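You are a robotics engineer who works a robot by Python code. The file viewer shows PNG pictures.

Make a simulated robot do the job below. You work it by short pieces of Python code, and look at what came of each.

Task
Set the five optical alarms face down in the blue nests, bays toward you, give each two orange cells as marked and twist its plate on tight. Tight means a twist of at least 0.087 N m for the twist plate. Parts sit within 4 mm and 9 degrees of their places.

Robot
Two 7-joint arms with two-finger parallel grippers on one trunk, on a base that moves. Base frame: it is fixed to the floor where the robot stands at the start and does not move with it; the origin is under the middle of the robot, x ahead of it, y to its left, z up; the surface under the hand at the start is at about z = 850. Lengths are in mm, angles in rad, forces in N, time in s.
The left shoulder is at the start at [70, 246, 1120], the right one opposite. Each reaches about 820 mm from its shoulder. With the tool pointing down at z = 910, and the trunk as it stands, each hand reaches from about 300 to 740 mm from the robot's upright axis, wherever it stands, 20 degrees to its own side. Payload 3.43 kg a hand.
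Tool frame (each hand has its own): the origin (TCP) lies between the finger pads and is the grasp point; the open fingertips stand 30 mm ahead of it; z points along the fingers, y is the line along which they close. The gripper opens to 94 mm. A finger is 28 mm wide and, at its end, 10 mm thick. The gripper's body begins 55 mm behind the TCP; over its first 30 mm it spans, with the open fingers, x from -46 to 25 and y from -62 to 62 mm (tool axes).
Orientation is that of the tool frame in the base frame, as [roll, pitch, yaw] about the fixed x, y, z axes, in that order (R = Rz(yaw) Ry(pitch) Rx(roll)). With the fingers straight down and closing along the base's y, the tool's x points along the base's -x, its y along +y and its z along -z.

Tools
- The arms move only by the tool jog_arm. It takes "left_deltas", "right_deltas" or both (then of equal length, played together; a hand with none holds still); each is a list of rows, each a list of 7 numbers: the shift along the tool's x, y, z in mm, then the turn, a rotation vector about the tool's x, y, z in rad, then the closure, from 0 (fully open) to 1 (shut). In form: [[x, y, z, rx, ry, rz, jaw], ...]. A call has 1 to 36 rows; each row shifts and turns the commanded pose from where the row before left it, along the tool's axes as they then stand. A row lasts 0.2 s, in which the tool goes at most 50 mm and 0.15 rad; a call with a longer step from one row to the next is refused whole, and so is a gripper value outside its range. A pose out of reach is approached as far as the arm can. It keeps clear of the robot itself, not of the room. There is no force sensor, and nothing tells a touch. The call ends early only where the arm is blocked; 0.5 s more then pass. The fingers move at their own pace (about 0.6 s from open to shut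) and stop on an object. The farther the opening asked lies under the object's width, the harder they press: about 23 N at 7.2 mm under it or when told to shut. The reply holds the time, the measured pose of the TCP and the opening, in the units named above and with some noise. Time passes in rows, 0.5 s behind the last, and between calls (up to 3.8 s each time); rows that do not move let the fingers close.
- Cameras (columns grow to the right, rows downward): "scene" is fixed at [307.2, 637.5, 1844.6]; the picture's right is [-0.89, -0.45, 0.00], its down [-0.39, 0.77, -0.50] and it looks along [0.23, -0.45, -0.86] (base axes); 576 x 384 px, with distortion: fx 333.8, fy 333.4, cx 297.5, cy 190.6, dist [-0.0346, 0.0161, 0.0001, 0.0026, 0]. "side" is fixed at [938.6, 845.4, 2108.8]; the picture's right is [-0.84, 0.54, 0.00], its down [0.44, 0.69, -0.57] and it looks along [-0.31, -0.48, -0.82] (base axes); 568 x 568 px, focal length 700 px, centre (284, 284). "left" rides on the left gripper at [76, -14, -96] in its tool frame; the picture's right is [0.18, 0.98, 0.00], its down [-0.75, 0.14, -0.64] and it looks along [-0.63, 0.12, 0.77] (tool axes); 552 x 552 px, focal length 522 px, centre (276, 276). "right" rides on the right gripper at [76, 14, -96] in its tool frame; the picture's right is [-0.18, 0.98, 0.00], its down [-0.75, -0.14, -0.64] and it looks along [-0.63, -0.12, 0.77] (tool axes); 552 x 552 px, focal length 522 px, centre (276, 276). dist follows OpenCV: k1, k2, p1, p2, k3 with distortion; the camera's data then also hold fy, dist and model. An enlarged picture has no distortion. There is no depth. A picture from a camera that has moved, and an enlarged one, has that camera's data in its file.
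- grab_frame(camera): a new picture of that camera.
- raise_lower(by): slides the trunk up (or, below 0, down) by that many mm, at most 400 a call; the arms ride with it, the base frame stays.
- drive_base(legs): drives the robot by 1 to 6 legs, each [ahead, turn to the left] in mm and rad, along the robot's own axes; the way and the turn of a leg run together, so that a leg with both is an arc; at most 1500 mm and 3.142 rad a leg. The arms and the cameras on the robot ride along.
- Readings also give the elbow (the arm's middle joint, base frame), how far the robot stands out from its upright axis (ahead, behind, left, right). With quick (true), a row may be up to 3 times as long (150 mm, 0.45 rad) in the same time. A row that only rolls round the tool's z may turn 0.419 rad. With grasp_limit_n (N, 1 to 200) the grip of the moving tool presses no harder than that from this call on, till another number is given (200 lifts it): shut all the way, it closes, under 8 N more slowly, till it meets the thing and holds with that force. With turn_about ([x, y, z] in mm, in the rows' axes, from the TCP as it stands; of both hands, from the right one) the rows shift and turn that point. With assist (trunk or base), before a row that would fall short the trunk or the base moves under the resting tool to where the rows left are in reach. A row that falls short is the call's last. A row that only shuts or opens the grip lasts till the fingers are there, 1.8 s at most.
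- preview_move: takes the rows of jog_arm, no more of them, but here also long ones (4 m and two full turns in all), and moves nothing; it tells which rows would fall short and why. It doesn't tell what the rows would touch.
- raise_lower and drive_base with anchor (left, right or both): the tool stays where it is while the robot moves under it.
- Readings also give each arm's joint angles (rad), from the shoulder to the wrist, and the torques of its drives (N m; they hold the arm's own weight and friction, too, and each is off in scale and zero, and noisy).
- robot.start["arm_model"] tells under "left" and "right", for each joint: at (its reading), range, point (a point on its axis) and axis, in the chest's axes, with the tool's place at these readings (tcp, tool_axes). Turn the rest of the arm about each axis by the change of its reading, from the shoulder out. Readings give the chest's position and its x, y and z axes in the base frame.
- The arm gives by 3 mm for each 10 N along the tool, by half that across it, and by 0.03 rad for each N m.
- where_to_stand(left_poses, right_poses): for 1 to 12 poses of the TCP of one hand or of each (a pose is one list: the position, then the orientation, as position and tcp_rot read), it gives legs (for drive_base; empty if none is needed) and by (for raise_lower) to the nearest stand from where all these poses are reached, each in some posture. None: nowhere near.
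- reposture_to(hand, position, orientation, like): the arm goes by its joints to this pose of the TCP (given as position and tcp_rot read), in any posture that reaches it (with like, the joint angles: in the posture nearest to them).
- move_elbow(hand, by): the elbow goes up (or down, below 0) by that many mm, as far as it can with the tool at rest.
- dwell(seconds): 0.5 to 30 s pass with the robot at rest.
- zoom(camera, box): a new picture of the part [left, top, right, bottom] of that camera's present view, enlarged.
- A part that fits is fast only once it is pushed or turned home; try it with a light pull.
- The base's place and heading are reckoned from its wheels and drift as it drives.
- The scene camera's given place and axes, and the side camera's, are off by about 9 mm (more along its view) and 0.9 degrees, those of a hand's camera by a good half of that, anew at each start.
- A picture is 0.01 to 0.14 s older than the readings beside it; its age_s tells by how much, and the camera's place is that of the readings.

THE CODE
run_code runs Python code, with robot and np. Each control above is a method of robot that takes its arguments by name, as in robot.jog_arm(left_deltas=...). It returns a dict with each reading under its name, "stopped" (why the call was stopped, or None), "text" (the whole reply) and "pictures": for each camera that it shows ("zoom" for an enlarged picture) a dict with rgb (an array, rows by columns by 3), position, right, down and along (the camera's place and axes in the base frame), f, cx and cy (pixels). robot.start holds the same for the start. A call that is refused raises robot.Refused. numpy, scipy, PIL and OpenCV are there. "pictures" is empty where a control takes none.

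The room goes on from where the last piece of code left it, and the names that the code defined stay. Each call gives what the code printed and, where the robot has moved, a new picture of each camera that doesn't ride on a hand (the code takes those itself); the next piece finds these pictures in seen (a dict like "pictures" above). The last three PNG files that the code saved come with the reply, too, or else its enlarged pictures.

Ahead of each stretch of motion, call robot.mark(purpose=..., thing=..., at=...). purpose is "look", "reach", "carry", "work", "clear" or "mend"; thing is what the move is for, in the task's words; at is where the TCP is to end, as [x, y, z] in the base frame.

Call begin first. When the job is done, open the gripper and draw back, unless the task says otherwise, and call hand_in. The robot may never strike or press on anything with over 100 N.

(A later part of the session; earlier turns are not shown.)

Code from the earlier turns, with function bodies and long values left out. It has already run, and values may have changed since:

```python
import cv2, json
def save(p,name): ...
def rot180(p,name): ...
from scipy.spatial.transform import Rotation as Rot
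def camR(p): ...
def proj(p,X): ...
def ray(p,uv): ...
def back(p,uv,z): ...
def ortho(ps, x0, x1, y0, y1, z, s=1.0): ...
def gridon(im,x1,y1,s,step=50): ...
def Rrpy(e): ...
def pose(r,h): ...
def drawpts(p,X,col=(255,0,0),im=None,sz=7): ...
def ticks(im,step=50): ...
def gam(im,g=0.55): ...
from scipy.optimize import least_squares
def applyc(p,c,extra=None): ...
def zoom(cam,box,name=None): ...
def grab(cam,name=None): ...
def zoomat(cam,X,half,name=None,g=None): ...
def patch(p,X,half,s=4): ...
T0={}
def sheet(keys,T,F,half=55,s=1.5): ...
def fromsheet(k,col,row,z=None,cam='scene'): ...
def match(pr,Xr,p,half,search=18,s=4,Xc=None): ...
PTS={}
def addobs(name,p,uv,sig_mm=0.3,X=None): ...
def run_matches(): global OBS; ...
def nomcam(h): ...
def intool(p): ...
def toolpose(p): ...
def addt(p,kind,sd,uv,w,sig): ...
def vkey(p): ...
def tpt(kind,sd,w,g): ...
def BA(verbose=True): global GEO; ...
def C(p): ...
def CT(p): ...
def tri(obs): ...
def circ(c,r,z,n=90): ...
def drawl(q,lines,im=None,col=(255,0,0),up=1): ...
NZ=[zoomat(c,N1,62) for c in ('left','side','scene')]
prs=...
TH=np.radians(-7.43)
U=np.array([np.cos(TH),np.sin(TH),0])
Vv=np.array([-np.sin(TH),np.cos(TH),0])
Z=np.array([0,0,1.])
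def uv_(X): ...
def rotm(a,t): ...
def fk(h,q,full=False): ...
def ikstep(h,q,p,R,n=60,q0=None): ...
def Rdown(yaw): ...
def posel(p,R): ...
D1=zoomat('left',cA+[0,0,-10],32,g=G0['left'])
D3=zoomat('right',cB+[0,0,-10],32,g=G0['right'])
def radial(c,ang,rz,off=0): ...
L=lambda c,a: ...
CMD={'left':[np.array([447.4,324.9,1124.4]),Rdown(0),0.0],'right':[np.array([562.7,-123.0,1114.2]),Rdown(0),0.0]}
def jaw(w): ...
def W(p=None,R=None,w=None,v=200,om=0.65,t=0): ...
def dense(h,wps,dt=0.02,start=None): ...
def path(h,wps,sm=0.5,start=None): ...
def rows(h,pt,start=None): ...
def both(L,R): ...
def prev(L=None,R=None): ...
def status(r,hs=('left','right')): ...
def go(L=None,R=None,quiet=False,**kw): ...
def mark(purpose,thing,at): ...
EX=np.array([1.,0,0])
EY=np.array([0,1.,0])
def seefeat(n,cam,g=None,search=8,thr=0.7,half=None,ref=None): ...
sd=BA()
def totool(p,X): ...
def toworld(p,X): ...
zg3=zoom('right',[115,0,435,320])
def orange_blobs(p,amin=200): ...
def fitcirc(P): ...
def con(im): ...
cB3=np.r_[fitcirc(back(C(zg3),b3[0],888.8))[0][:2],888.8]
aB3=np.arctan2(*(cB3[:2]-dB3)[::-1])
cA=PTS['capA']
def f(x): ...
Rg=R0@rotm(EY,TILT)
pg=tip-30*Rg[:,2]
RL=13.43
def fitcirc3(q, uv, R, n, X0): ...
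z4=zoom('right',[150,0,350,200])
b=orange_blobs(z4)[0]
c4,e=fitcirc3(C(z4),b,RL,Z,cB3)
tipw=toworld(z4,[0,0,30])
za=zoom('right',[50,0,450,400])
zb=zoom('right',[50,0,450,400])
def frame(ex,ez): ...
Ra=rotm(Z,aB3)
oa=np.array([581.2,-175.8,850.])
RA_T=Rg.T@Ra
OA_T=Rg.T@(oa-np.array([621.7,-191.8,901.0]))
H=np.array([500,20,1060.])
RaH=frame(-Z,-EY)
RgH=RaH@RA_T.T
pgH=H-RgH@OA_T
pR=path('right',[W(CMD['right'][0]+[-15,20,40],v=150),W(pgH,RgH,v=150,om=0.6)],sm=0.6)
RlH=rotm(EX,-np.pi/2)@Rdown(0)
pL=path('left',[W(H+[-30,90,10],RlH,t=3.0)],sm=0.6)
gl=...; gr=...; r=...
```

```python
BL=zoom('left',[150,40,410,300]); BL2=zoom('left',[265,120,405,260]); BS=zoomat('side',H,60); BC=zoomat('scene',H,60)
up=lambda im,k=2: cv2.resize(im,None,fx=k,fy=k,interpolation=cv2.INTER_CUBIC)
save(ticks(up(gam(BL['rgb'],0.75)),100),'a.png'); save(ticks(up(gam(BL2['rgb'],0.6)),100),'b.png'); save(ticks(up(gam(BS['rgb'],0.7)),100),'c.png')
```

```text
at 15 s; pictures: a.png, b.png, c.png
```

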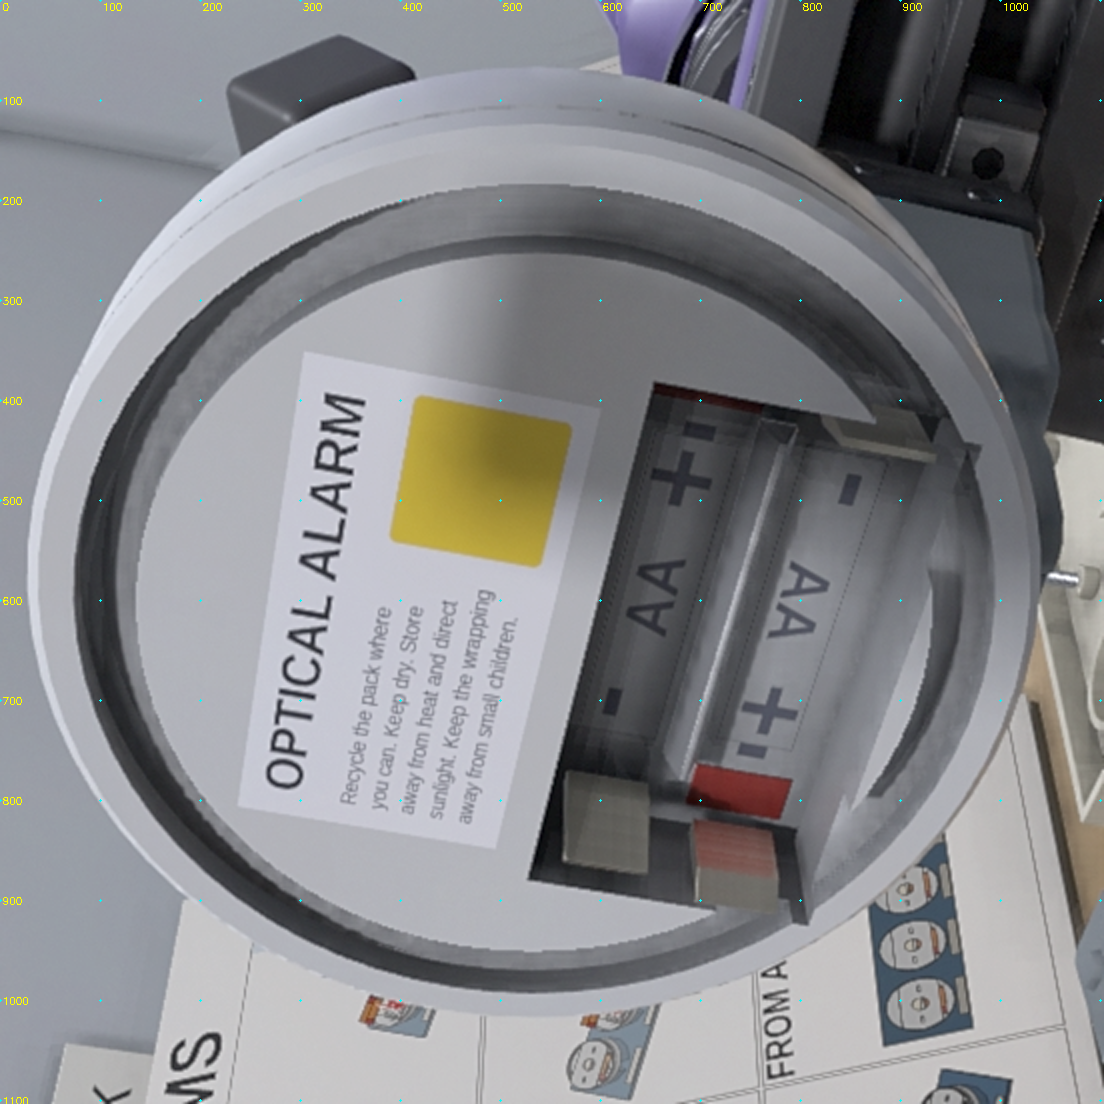

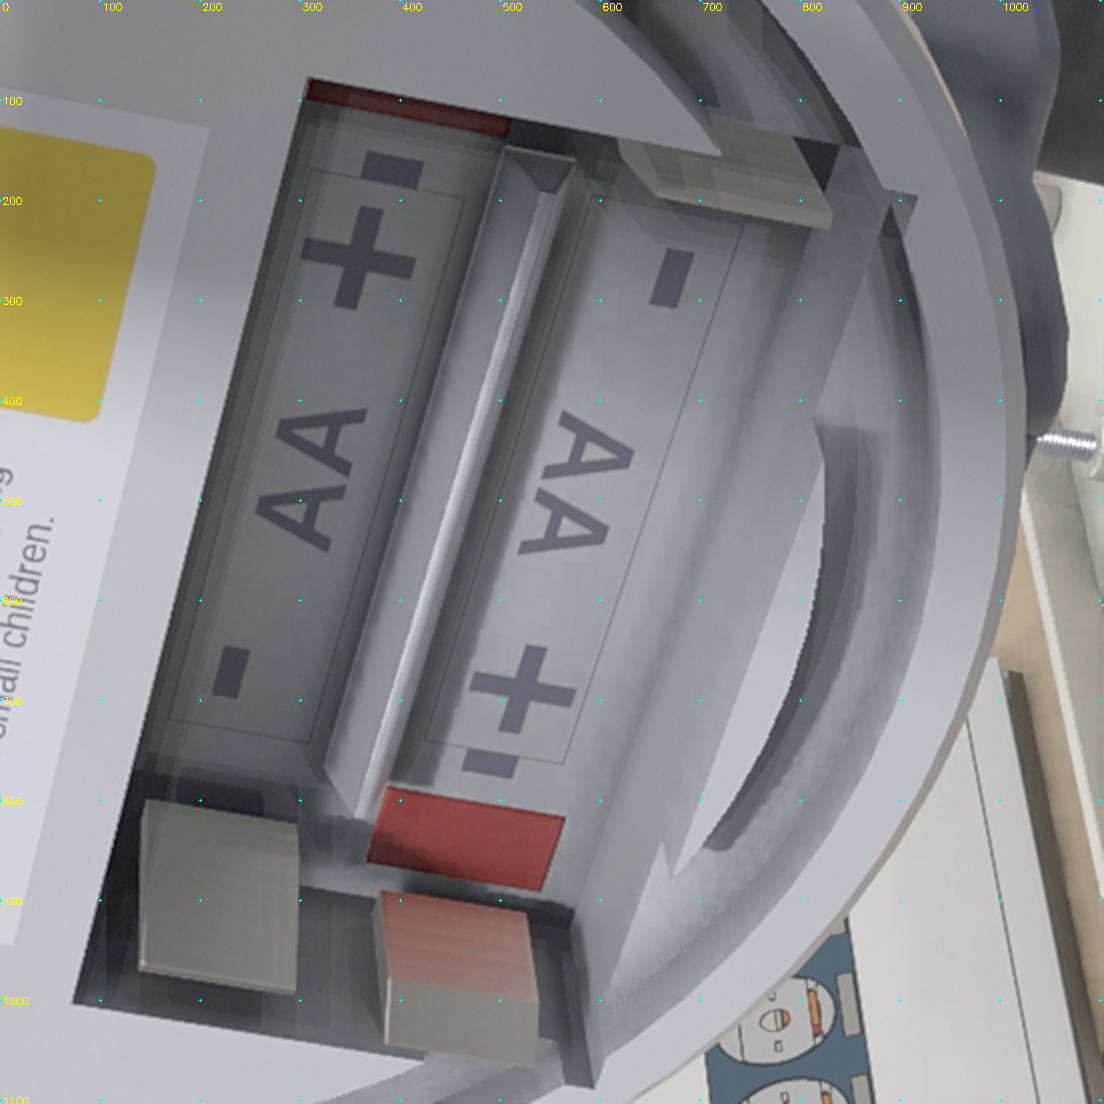

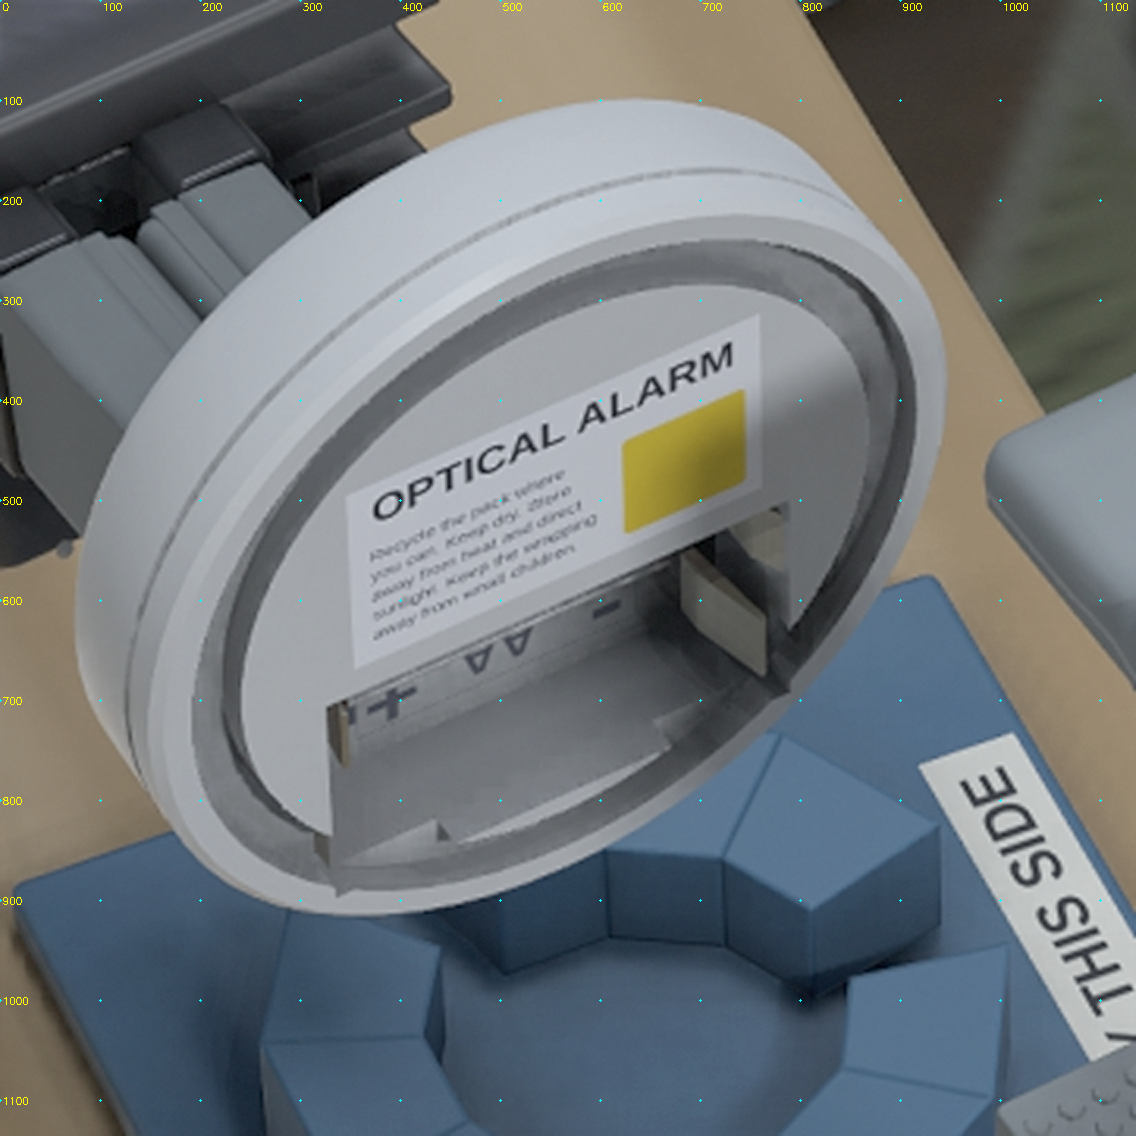

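```python
h2=lambda u:(u[0]/2,u[1]/2)
cor={'labMt':((304,351),(759,315)),'labOt':((238,806),(345,495)),'labMb':((600,408),(762,488)),'labOb':((497,849),(355,668)),'bayMi':((653,381),(788,500)),'bayOi':((528,879),(326,706)),'bayMo':((979,444),(790,692)),'bayOo':((808,924),(338,896))}
BP={}
for k,(a,b) in cor.items():
    BP[k],e=tri([(BL,h2(a)),(BS,h2(b))]); print(k,np.round(BP[k],1),e)
for k,a,b in (('plus',(537,689),(392,704)),('minus',(672,278),(606,608))):
    BP[k],e=tri([(BL2,h2(a)),(BS,h2(b))]); print(k,np.round(BP[k],1),e)
save(ticks(up(gam(BC['rgb'],0.7)),100),'a.png')
za=zoom('right',[50,0,450,400]); save(np.hstack([zb['rgb'],za['rgb']]),'b.png')
zoom('right',[410,150,552,292],'c.png')
```

```text
labMt [ 475.6   20.  1085.7] [np.float64(0.76), np.float64(0.46)]
labOt [ 525.5   19.9 1086.7] [np.float64(0.55), np.float64(0.33)]
labMb [ 475.9   19.9 1058.8] [np.float64(0.62), np.float64(0.37)]
labOb [ 525.8   19.8 1059.7] [np.float64(0.36), np.float64(0.22)]
bayMi [ 472.6   19.6 1054.7] [np.float64(0.58), np.float64(0.35)]
bayOi [ 529.4   19.6 1055.7] [np.float64(0.5), np.float64(0.3)]
bayMo [ 473.1   19.5 1024. ] [np.float64(0.61), np.float64(0.37)]
bayOo [ 529.7   19.6 1025. ] [np.float64(0.46), np.float64(0.28)]
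plus [ 513.5    3.8 1031.4] [np.float64(0.28), np.float64(0.58)]
minus [ 486.7    3.8 1030.8] [np.float64(0.23), np.float64(0.48)]
at 15 s; pictures: a.png, b.png, c.png
```

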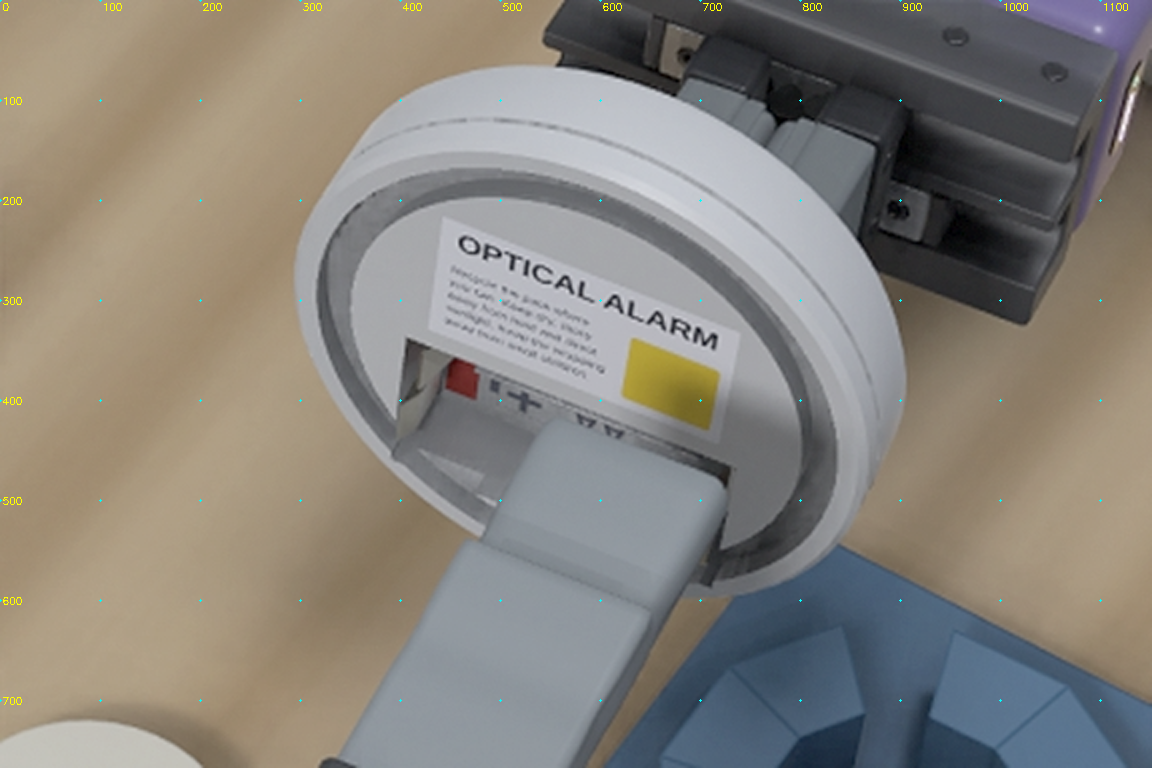

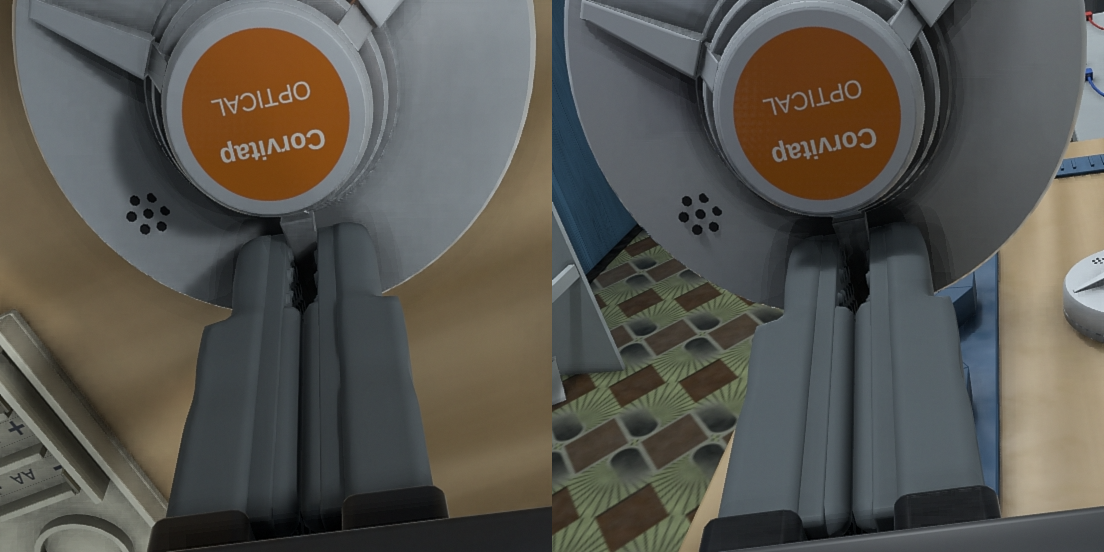

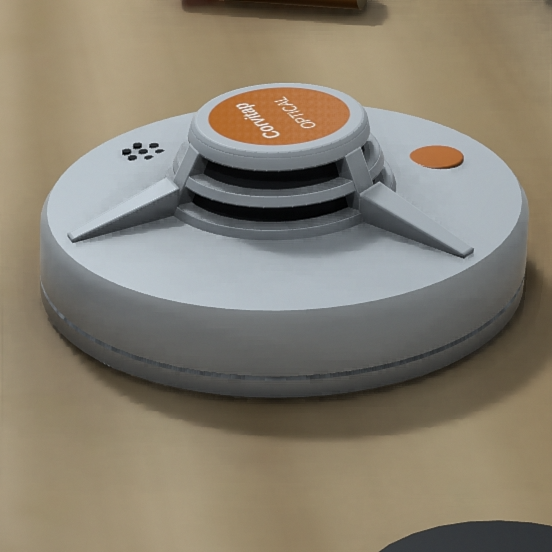

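```python
scn={'labOt':(443,218),'labMt':(741,332),'labOb':(429,331),'labMb':(719,442),'bayOi':(407,338),'bayMi':(731,467),'bayOo':(391,457),'bayMo':(711,586)}
for k,(a,b) in cor.items():
    n='h1'+k; PTS[n]=BP[k].copy(); addobs(n,BL,h2(a),0.2); addobs(n,BS,h2(b),0.3); addobs(n,BC,h2(scn[k]),0.3)
for n in ('capA','dotA','sndA'): seefeat(n,'right',gr,thr=0.65)
# alarm C features seen by side, scene and left cameras
for c in ('side','scene'): T0['capC',c]=zoomat(c,np.array([468,-309,880.]),65)
zc=T0['capC','side']; b=orange_blobs(zc,100)
cC=np.r_[fitcirc(back(C(zc),b[0],888.8))[0][:2],888.8]; dC=np.r_[fitcirc(back(C(zc),b[1],871.1))[0][:2],871.1]; print(cC,dC)
zl=zoomat('left',cC,70,g=gl)
save(np.hstack([zc['rgb'][:552],zl['rgb']]),'a.png')
sd=BA()
for k in cor: print(k,np.round(PTS['h1'+k],1))
for n in ('capA','dotA','pl1','pl5','lab1'): print(n,np.round(PTS[n],1),np.round(sd[n],1))
```

```text
capA right [0.4 3.1 0. ] 0.91
dotA right [0.8 3.2 0. ] 0.9
sndA right [0.2 3.5 0. ] 0.8
Traceback (most recent call last):
  File "code37", line 9, in <module>
    cC=np.r_[fitcirc(back(C(zc),b[0],888.8))[0][:2],888.8]; dC=np.r_[fitcirc(back(C(zc),b[1],871.1))[0][:2],871.1]; print(cC,dC)
                                ~^^^
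IndexError: list index out of range
at 15 s; pictures: 268_zoom.png, 270_zoom.png, 272_zoom.png
```

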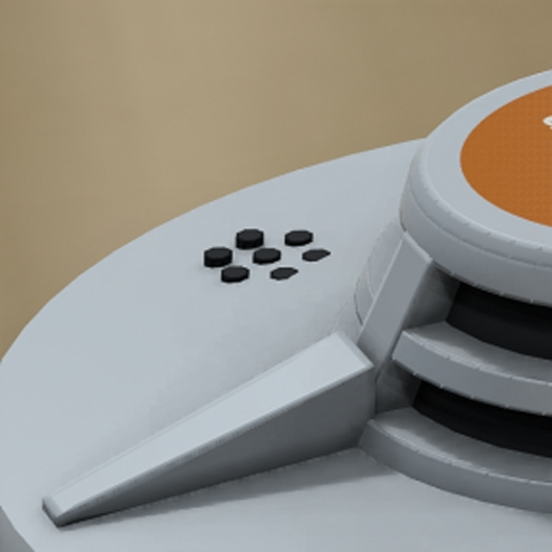

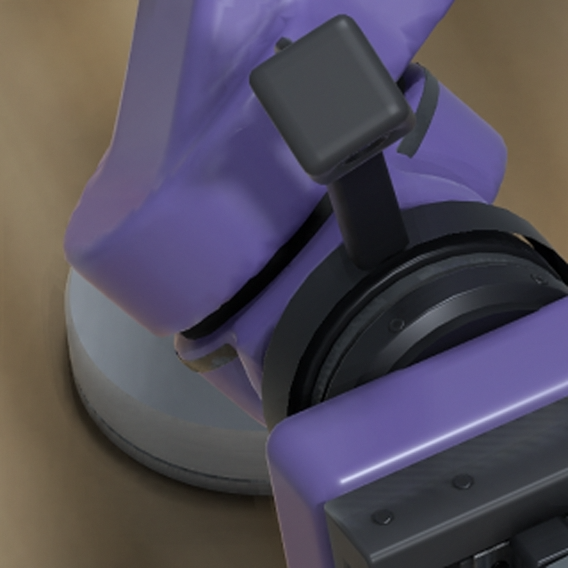

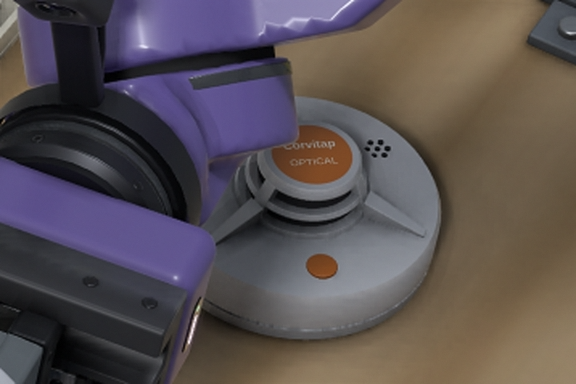

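```python
sd=BA()
BPt={k:PTS['h1'+k] for k in cor}
for n in ('capA','dotA','pl1','pl5','lab1'): print(n,np.round(PTS[n],1),np.round(sd[n],1))
A_=np.array(list(BPt.values())); m=A_.mean(0); _,_,Vt=np.linalg.svd(A_-m); nb=Vt[2]*np.sign(Vt[2][1])
eb=(BPt['bayMo']+BPt['bayOo']-BPt['labMt']-BPt['labOt']); el=(BPt['labOt']-BPt['labMt']+BPt['labOb']-BPt['labMb']+BPt['bayOi']-BPt['bayMi']+BPt['bayOo']-BPt['bayMo'])
el-=nb*(el@nb); el/=np.linalg.norm(el)
# back frame: z out of the back, y toward the 'O' (left, +v) end, x away from the bay (+u when nested)
Rb=np.stack([np.cross(el,nb),el,nb],1); print(np.round(Rb,3))
inner=[(74,580),(90,470),(150,360),(250,265),(400,200),(530,183),(700,215),(850,305),(940,410),(995,600),(960,740),(880,860),(700,965),(530,992),(350,950),(200,850),(100,700)]
def backpl(q,uv,o,n): d=ray(q,uv); t=((o-q['position'])@n)/(d@n); return q['position']+d*np.asarray(t)[...,None]
Pi=(backpl(C(BL),np.array(inner)/2,m,nb)-m)@Rb; cc,e=fitcirc(Pi); print(cc,e)
ob=m+Rb@np.r_[cc[:2],0]; print('origin',ob)
for k in BPt: print(k,np.round((BPt[k]-ob)@Rb,1))
def orthoF(q,o,R,half,z,s=8):
    g=np.arange(half,-half,-1/s); X=np.stack(list(np.meshgrid(g,g,indexing='ij'))+[np.full((len(g),len(g)),z)],-1)@R.T+o
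    uv=proj(q,X).astype(np.float32); return cv2.remap(np.ascontiguousarray(q['rgb']),uv[...,0]-.5,uv[...,1]-.5,cv2.INTER_CUBIC)
save(gridon(gam(orthoF(C(BL),ob,Rb,55,0,10),0.7),55,55,10,5),'a.png')
save(gridon(gam(orthoF(C(BL2),ob,Rb,40,-15.9,14),0.6),40,40,14,5)[450:],'b.png')
```

```text
cost 16.17223233837144 267 147
scene [ 0.49 -0.01 -0.17] [0.2 8.7 2.1] sd [0.09 0.08 0.07] [1.6 2.  2.1]
side [ 0.2  -0.23 -0.62] [-1.9 -1.1  1.1] sd [0.07 0.12 0.09] [3.2 2.  2.9]
left [-0.05 -0.06 -0.  ] [ 4.8 -1.4 -2.3] sd [0.11 0.08 0.06] [0.2 0.5 0.6]
right [ 0.27 -0.17  0.07] [ 0.2 -0.6 -8.7] sd [0.1  0.11 0.06] [0.3 0.5 0.7]
geo [ 13.68   0.78  29.93  23.74  21.81 -63.84]
capA [639.8 254.6 889.6] [0.6 0.6 0.6]
dotA [674.1 259.  871.9] [0.7 0.7 0.7]
pl1 [767.4 363.  866.1] [0.9 0.8 0.7]
pl5 [707.8 -92.6 866. ] [0.7 0.6 0.7]
lab1 [451.1 404.1 858.5] [0.6 0.9 0.9]
[[-0.017  1.    -0.002]
 [ 0.006  0.002  1.   ]
 [ 1.     0.017 -0.006]]
[ 4.01400774 -0.12358785 44.34674578] 0.25684159386409533
origin [ 500.37423165   19.95970421 1060.47886779]
labMt [ 25.8 -24.8  -0.1]
labOt [25.9 25.   0. ]
labMb [ -1.  -24.8   0. ]
labOb [-1.1 24.9  0.2]
bayMi [ -5.1 -28.1  -0. ]
bayOi [-5.1 28.4 -0.1]
bayMo [-35.7 -28.2   0.1]
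bayOo [-35.7  28.4  -0.1]
at 15 s; pictures: a.png, b.png
```

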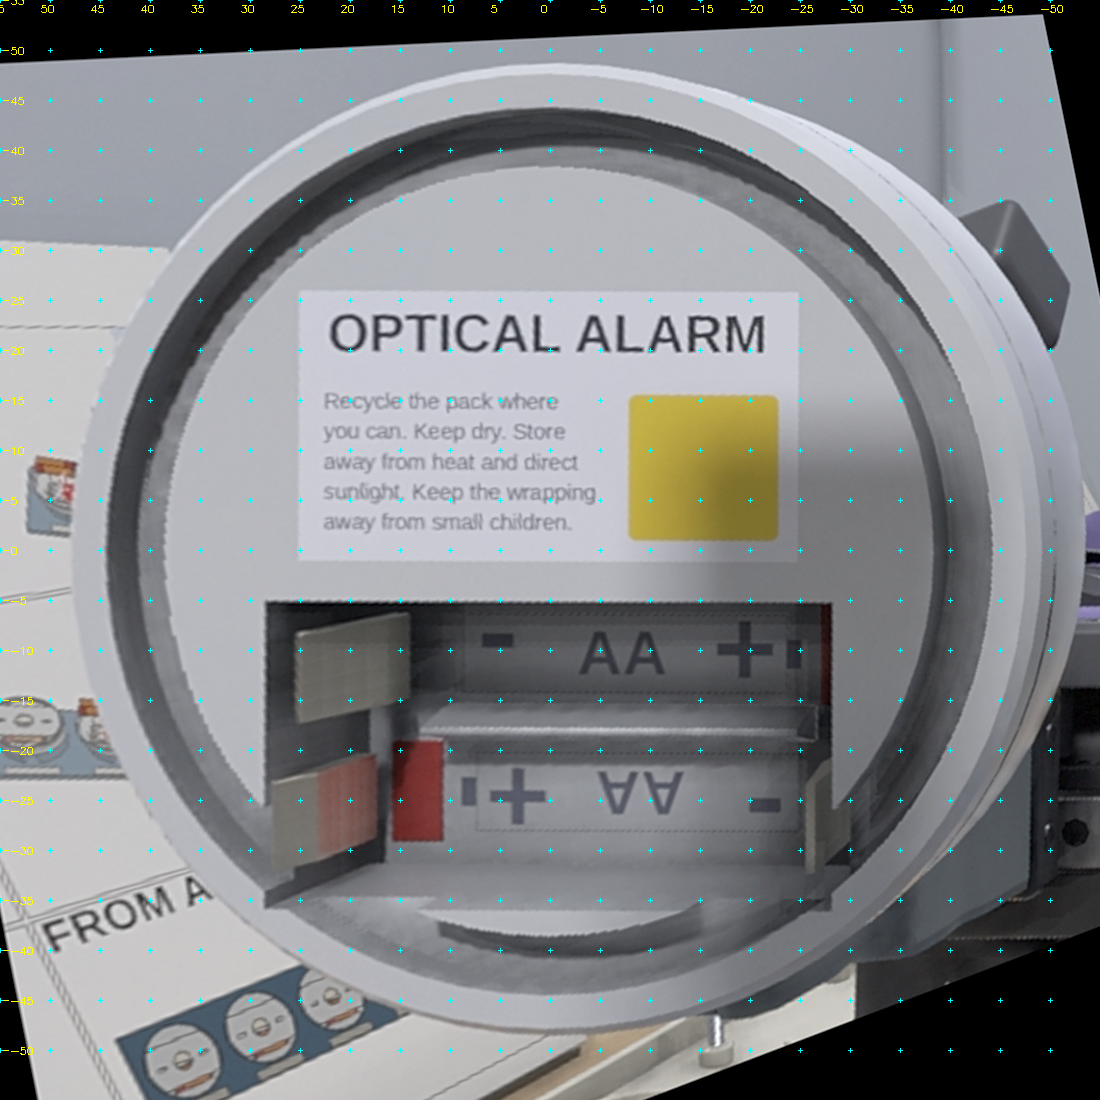

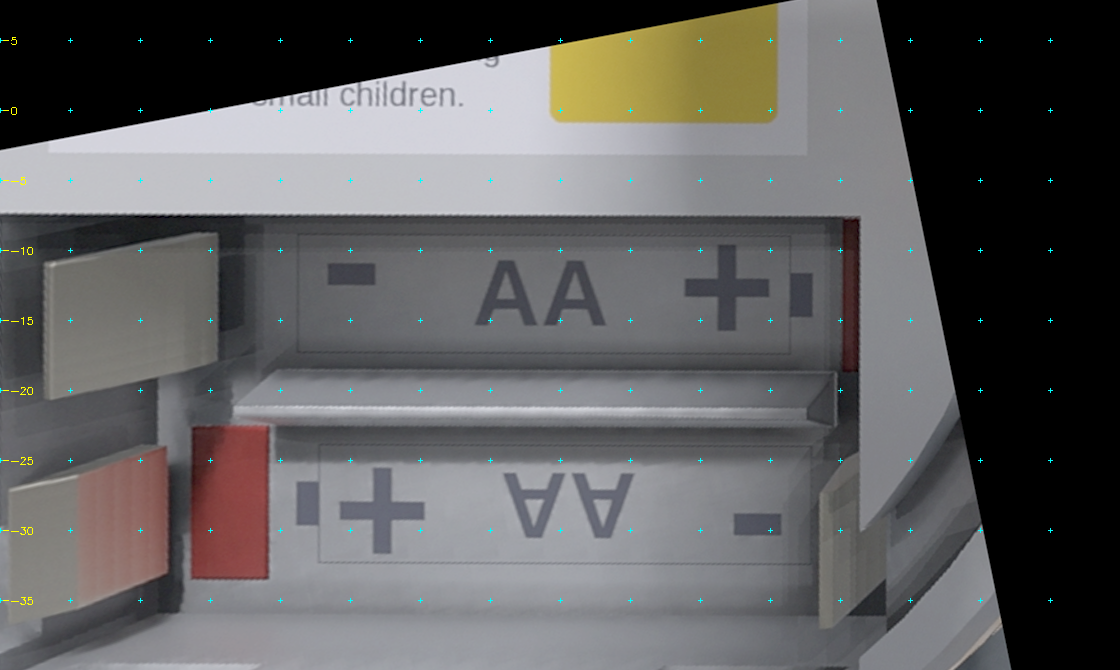

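```python
def viewtool(p):
    o=toworld(p,[0,0,0]); return o,np.stack([toworld(p,e)-o for e in np.eye(3)],1)
def relcmd(h,p,pd,Rd):
    # desired world pose as seen in view p -> commanded pose
    o,Rt=viewtool(p); p0,R0,_=CMD[h]; return p0+R0@Rt.T@(pd-o),R0@Rt.T@Rd
RG_B=np.array([[0,-1,0],[-1,0,0],[0,0,-1.]])   # tool axes in the back frame (columns)
pd=ob+Rb@np.array([22.45,0,21]); Rd=Rb@RG_B
pl,Rl=relcmd('left',BL,pd,Rd); print(pl,pd,np.round(Rl,3))
pL=path('left',[W(pl-Rl[:,2]*24,Rl,67,v=110),W(pl,v=50)],sm=0.35)
if prev(pL).startswith('every'):
    mark('reach','optical alarm',pl)
    r=go(pL)
    gl2=grab('left','a.png'); zoomat('side',H,75,'b.png')
    za=zoom('right',[50,0,450,400]); save(np.hstack([zb['rgb'],za['rgb']]),'c.png')
```

```text
[ 499.85239828   40.44684575 1081.86005325] [ 499.96300134   41.10196449 1082.79115633] [[-1.     0.015  0.002]
 [-0.003 -0.005 -1.   ]
 [-0.015 -1.     0.005]]
rows 7 every row is in reach
left [ 499.9   39.  1080.9] err [ 0.  -1.4 -1. ] [-0.001  0.002 -0.002] w 67.0 q [ 2.39  0.42  0.34  1.82  1.62 -1.38 -0.48]
t 16.6 chest [0.0, 0.3, 1119.8] stopped None
at 17 s; pictures: scene, side, a.png, b.png, c.png
```

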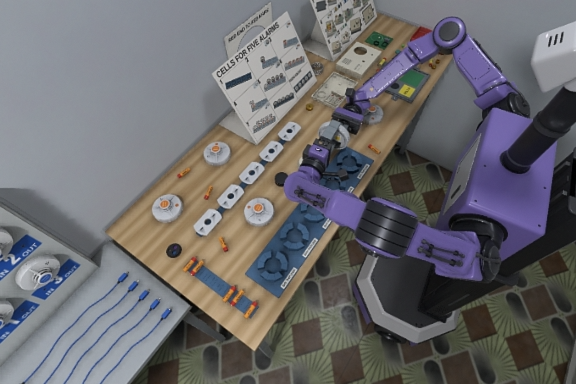

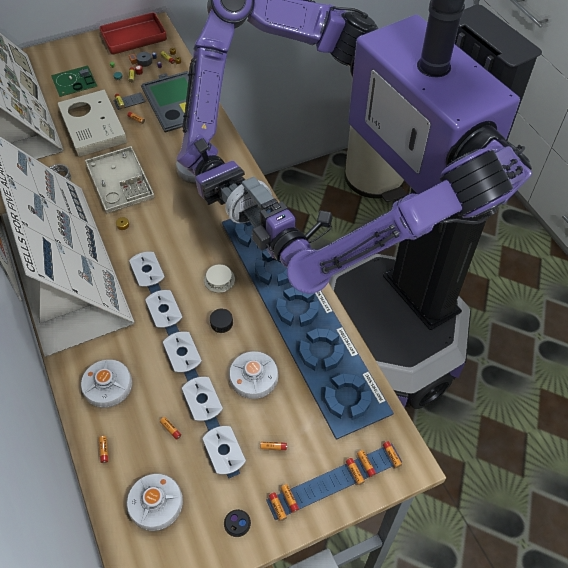

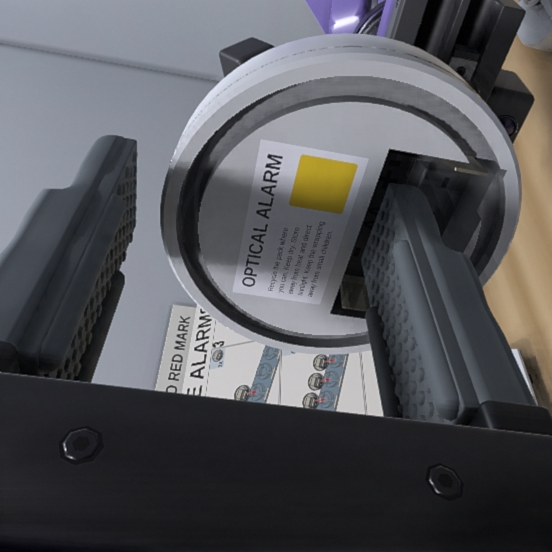

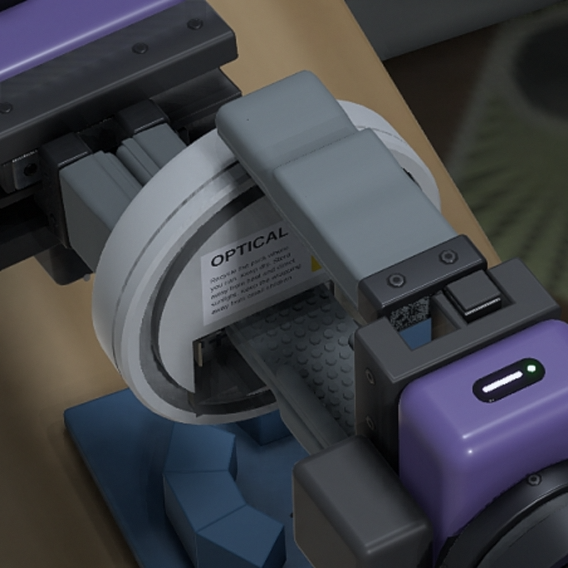

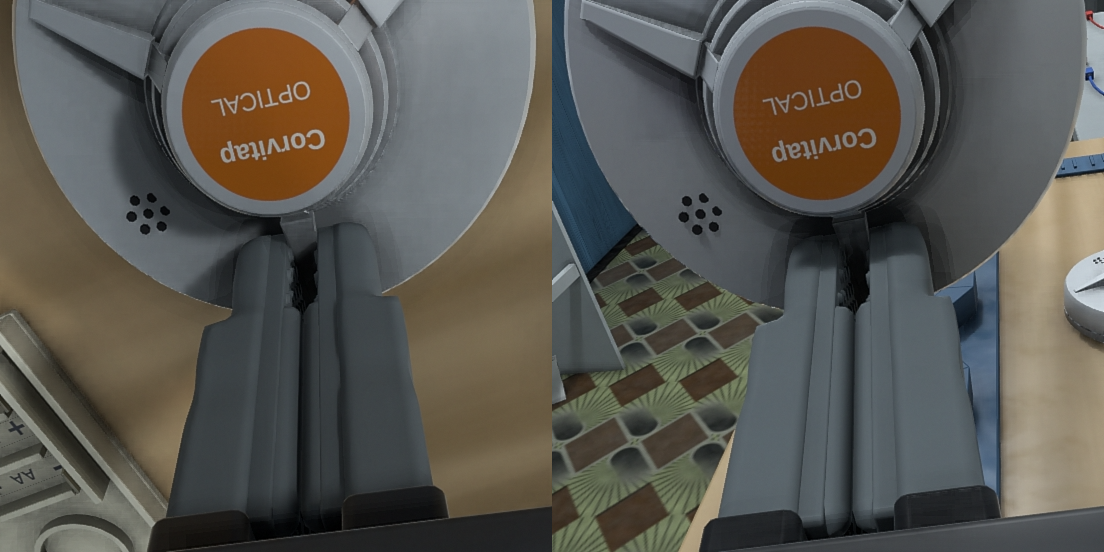

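```python
TS=8
TPL=orthoF(C(BL),ob,Rb,55,0,TS).astype(np.float32)
PATCH=[(25.9,24.9,4),(25.9,-24.9,4),(-1.0,24.9,3.2),(-1.0,-24.9,3.2),(15.5,-8,3.5),(15.5,-22.7,3.5),(1,-8,3.5),(1,-22.7,3.5),(21.7,17,5),(21.7,6,5),(21.7,-6,5),(21.7,-17,5),(10,17,5),(10,7,5),(7,-1,5),(-4.5,28.2,3),(-4.5,-28.2,3)]
def nrm(im):
    g=np.log(im+8); g=g-cv2.GaussianBlur(g,(0,0),2.5*TS); return cv2.GaussianBlur(g,(0,0),0.8)
TPLn=nrm(TPL)
def fitback(q,o,R,search=(6,2,1),sig_tilt=0.05,verbose=False,thr=0.6,sig_z=5):
    o0=np.array(o,float); R0=R.copy(); o=o0.copy()
    for se in search:
        im=nrm(orthoF(q,o,R,55,0,TS).astype(np.float32)); X=[];Uv=[];vs=[]
        for x,y,hf in PATCH:
            r0=int(round((55-x)*TS)); c0=int(round((55-y)*TS)); k=int(hf*TS); s=int(se*TS)
            m=cv2.matchTemplate(im[r0-k-s:r0+k+s+1,c0-k-s:c0+k+s+1],TPLn[r0-k:r0+k+1,c0-k:c0+k+1],cv2.TM_CCOEFF_NORMED)
            _,v,_,(c,r)=cv2.minMaxLoc(m)
            if v<thr or r in(0,2*s) or c in(0,2*s): continue
            sub=lambda a,b,c:0.5*(a-c)/(a-2*b+c-1e-9)
            dr=r+sub(*m[r-1:r+2,c])-s; dc=c+sub(*m[r,c-1:c+2])-s
            X.append([55-r0/TS,55-c0/TS,0]); Uv.append(proj(q,o+R@[55-(r0+dr)/TS,55-(c0+dc)/TS,0])); vs.append(v)
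        X=np.array(X);Uv=np.array(Uv)
        if len(X)<4: print('fitback: too few',len(X)); return None
        k=q['f']/np.linalg.norm(o-q['position'])
        def f(x): return np.r_[((proj(q,X@(R0@Rot.from_rotvec(x[3:]).as_matrix()).T+o0+R0@x[:3])-Uv)/(0.06*k)).ravel()]
        def ff(x):
            e=f(x); return np.r_[np.sign(e)*np.sqrt(4*np.log1p(e*e/4)),x[3:5]/sig_tilt,x[2]/sig_z]
        x0=np.r_[R0.T@(o-o0),Rot.from_matrix(R0.T@R).as_rotvec()]
        if se==search[0]:
            dd=(backpl(q,Uv,o,R[:,2])-o)@R-X; x0[:2]+=np.median(dd,0)[:2]
        s=least_squares(ff,x0,x_scale=[1,1,1,.01,.01,.01]); o=o0+R0@s.x[:3]; R=R0@Rot.from_rotvec(s.x[3:]).as_matrix()
    if verbose: print('fitback n',len(X),'res',np.round(np.median(np.abs(f(s.x)))*0.06,3),'shift',np.round(s.x[:3],2),np.round(np.degrees(s.x[3:]),2))
    return o,R
OB_T=RG_B.T@-np.array([22.45,0,21])
def heldback(h,name=None):
    z=zoom(h,[130,20,530,420] if h=='left' else [100,20,500,420],name); o,R=fitback(CT(z),OB_T,RG_B.T,verbose=True); return o,R,z
o,R,z=heldback('left'); print(o,OB_T)
print(fitback(CT(BL),totool(BL,ob),viewtool(BL)[1].T@Rb,verbose=True)[0])
```

```text
fitback n 17 res 0.011 shift [-0.06  0.61  0.87] [ 0.18  0.16 -0.09]
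[-0.61372376 22.51383924 20.13483441] [ 0.   22.45 21.  ]
fitback n 17 res 0.001 shift [-0. -0.  0.] [-0.  0.  0.]
[-30.24677207  10.49131214  90.64990578]
at 17 s; pictures: 280_zoom.png
```

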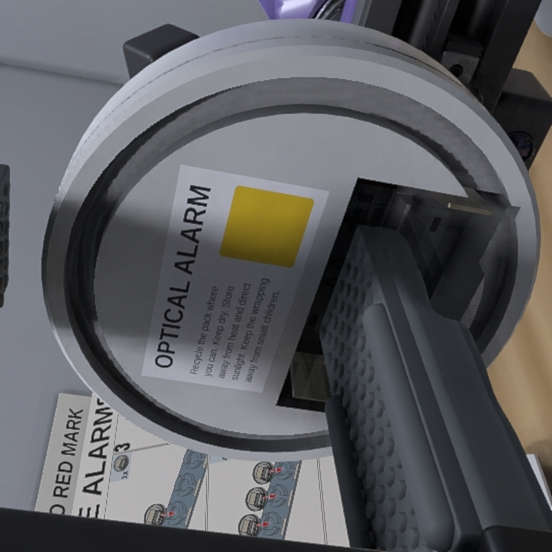

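```python
def grip(h,w=0,**kw): return go(**{('L' if h=='left' else 'R'):[[CMD[h][0],CMD[h][1],jaw(w)]]},**kw)
r=grip('left')
o1,R1,z=heldback('left'); print(o1)
assert 50<r['left_grip_width']<56.5
mark('clear','optical alarm',CMD['right'][0]-45*CMD['right'][1][:,2])
r=grip('right',18)
r=go(R=path('right',[W(CMD['right'][0]-45*CMD['right'][1][:,2],w=22,v=120)],sm=0.3))
o2,R2,z=heldback('left','a.png'); print(o2)
grab('right','b.png')
```

```text
left [ 499.9   39.  1080.4] err [ 0.  -1.4 -1.5] [-0.001  0.002 -0.002] w 53.4 q [ 2.39  0.42  0.34  1.82  1.61 -1.38 -0.48]
t 17.9 chest [0.1, 0.3, 1119.8] stopped None
fitback n 17 res 0.01 shift [0.81 0.7  0.8 ] [ 0.23  0.42 -0.1 ]
[-0.69990415 21.64371306 20.20163083]
right [ 502.   -30.7 1016.3] err [ 1.8  0.3 -0.2] [0.003 0.002 0.003] w 17.7 q [ 2.02  0.6   0.61  1.74  1.37 -1.24  0.98]
t 18.4 chest [0.1, 0.3, 1119.8] stopped None
right [ 499.9  -75.1 1011.7] err [-0.3  0.7 -0.4] [0.003 0.003 0.003] w 22.0 q [ 2.05  0.69  0.56  1.74  1.31 -1.31  1.04]
t 19.8 chest [0.1, 0.3, 1119.8] stopped None
fitback n 17 res 0.01 shift [0.81 0.7  0.8 ] [ 0.23  0.42 -0.1 ]
[-0.69888847 21.64361118 20.20121079]
at 20 s; pictures: scene, side, a.png, b.png
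```

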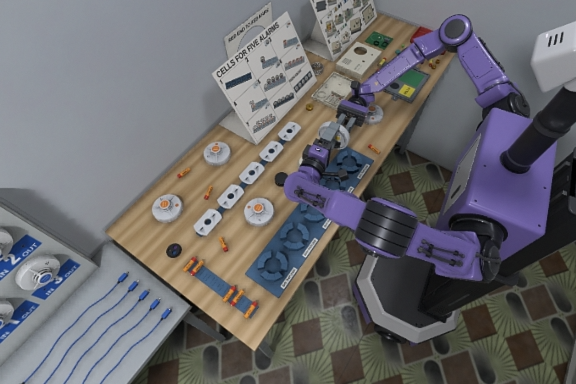

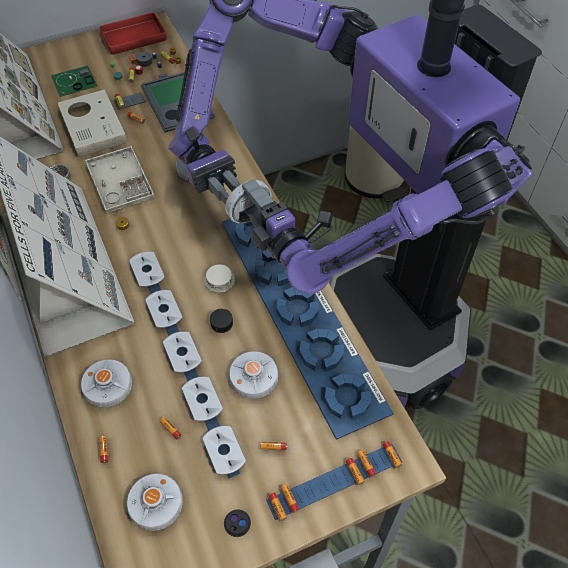

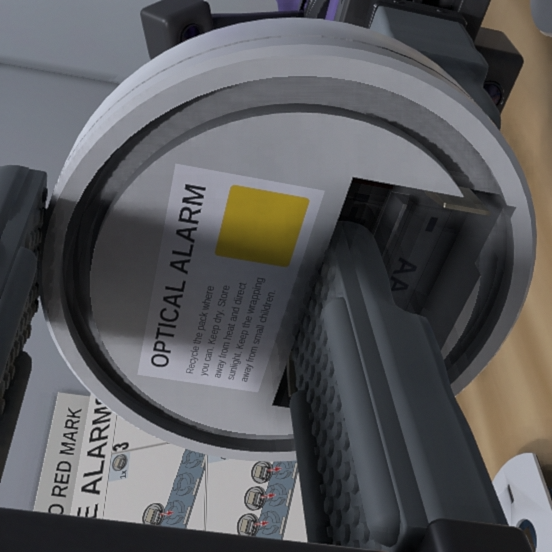

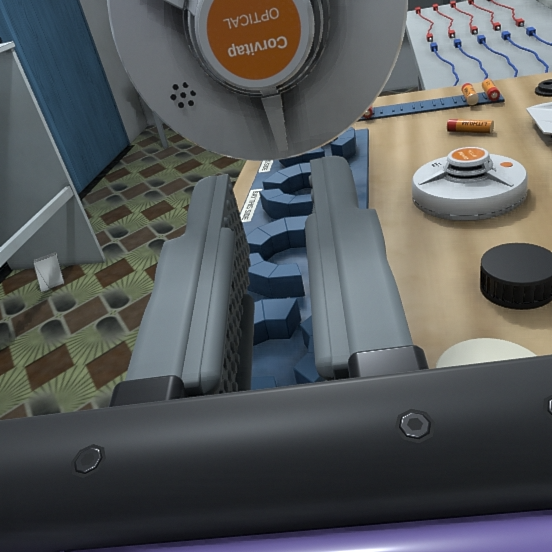

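```python
for i,(a,b) in enumerate(prs[:12]):
    n='nv%d'%i; PTS[n]=tri([(NZ[0],a),(NZ[1],b)])[0]; addobs(n,NZ[0],a,0.25); addobs(n,NZ[1],b,0.3)
sd=BA(False)
def board():
    global U,Vv,NEST,RN,TH
    n1=np.mean([PTS['nv%d'%i] for i in range(12)],0)
    dv=(PTS['pl1']-PTS['pl5'])/4; dl=(PTS['lab1']-PTS['lab3'])/2
    TH=0.6*np.arctan2(-dv[0],dv[1])+0.4*np.arctan2(-dl[0],dl[1]); U=np.array([np.cos(TH),np.sin(TH),0]); Vv=np.array([-np.sin(TH),np.cos(TH),0])
    pitch=(np.linalg.norm(dv)+np.linalg.norm(dl))/2; NEST={i+1:n1-i*pitch*Vv for i in range(5)}; RN=rotm(Z,TH)
    print('n1',np.round(n1,2),'th',np.degrees(TH),'pitch',np.linalg.norm(dv),np.linalg.norm(dl),'cap',PTS['capA'][2])
board()
ZDECK=NEST[1][2]+21.3
def hand_for(o,R,pa,Ra):  # object pose (o,R) in tool; wanted world pose -> tool pose
    Rt=Ra@R.T; return pa-Rt@o,Rt
pn,Rn=hand_for(o2,R2,np.r_[NEST[2][:2],ZDECK],RN); print(pn,ZDECK)
pL=path('left',[W(CMD['left'][0]+[0,45,0],v=160),W(pn+[0,0,70],Rn,v=180,om=0.7),W(pn+[0,0,28],v=120)],sm=0.6)
if prev(pL).startswith('every'):
    mark('carry','optical alarm',pn)
    r=go(pL)
    g5=grab('left','a.png'); o3,R3,z=heldback('left'); print(o3)
    zoomat('side',NEST[2]+[0,0,20],80,'b.png')
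```

```text
n1 [510.21 396.59 876.29] th -7.445760363080737 pitch 114.82739336483617 114.91942140437145 cap 889.6587249165602
[516.56348055 279.32640964 917.94963664] 897.588938621632
rows 21 every row is in reach
left [515.7 280.2 944.7] err [-0.9  0.9 -1.2] [-0.004  0.002  0.   ] w 53.4 q [ 2.52 -0.19 -0.24  1.75  0.67 -0.99  1.34]
t 24.6 chest [0.0, 0.3, 1120.3] stopped None
fitback n 16 res 0.02 shift [0.86 0.38 1.01] [-0.05  0.21 -0.08]
[-0.38261639 21.58990623 19.98857392]
at 25 s; pictures: scene, side, a.png, b.png
```

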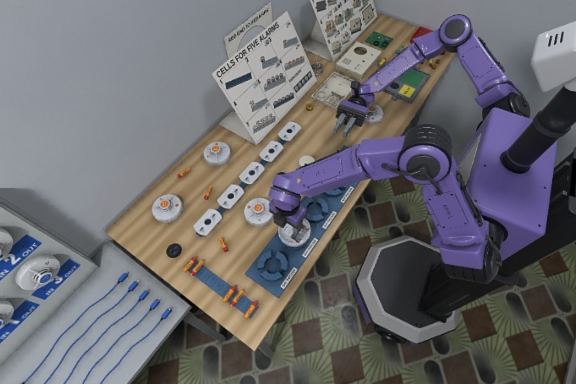

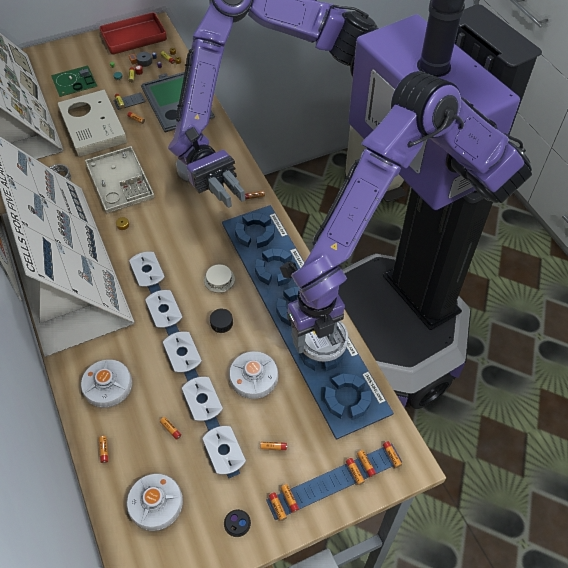

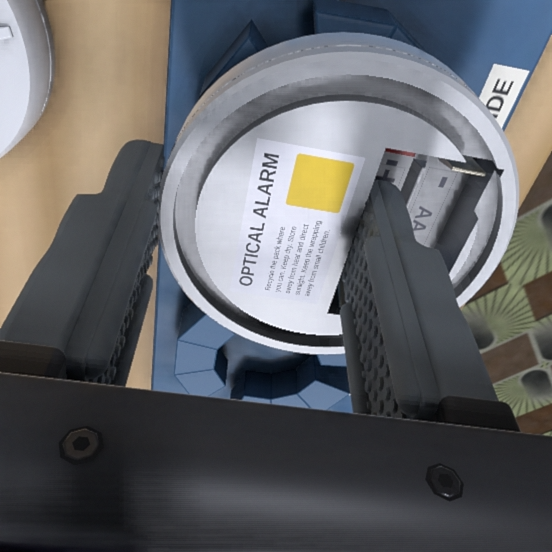

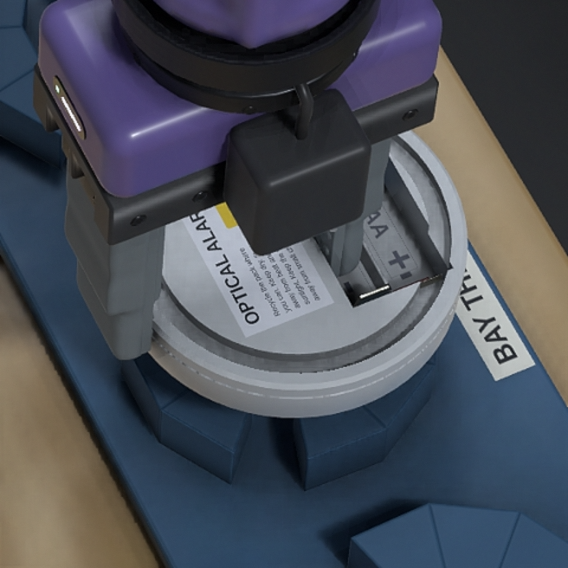

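```python
def nestlines(c,R=None):
    R=RN if R is None else R; Ls=[]
    for g in (180,60,-60):
        a=np.radians(g+13.15+np.arange(4)*93.7/3)
        o=np.stack([45.7*np.cos(a),45.7*np.sin(a),np.full(4,.95)],1); i=np.stack([26.15*np.cos(a),26.15*np.sin(a),np.full(4,-.95)],1)
        Ls.append(np.vstack([o,i[::-1],o[:1]])@R.T+c)
    return Ls
def labline(i):
    c=NEST[i]-RN@[59.4,0,0]; c[2]=PTS['lab1'][2]
    return [np.array([[7,35,0],[7,-35,0],[-7,-35,0],[-7,35,0],[7,35,0]])@RN.T+c]
def nestcheck(h,ids,name='a.png'):
    z=zoom(h,[140,0,552,412]); z2=zoom(h,[140,0,346,206]); z3=zoom(h,[346,0,552,206]); z4=zoom(h,[160,220,366,426])
    Ls=sum([nestlines(NEST[i])+labline(i) for i in ids],[])
    save(np.hstack([drawl(C(p),Ls,gam(p['rgb'],0.7)) for p in (z2,z3,z4)]),name); return z2,z3,z4
print((PTS['lab1']-NEST[1])@RN)
zs=nestcheck('left',[1,2])
print('alarm now',toworld(z,o3),NEST[2])
zz=zoomat('side',NEST[2]+[0,0,40],70); qq=C(zz)
oa=toworld(z,o3); Ra=viewtool(z)[1]@R3
rect=lambda x0,x1,y0,y1,z=0:np.array([[x0,y0,z],[x0,y1,z],[x1,y1,z],[x1,y0,z],[x0,y0,z]],float)
backlines=lambda o,R:[L@R.T+o for L in (rect(-1,25.9,-24.9,24.9),rect(-35.7,-5.1,-28.25,28.25),circ([0,0],44.3,0))]
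save(drawl(qq,backlines(oa,Ra)+nestlines(NEST[2])+labline(2),up=2),'b.png')
```

```text
[-59.56584257  -0.2605481  -17.69599642]
alarm now [496.50108784 283.71511642 924.55656141] [495.3230026  282.68904853 876.28893862]
at 25 s; pictures: a.png, b.png
```

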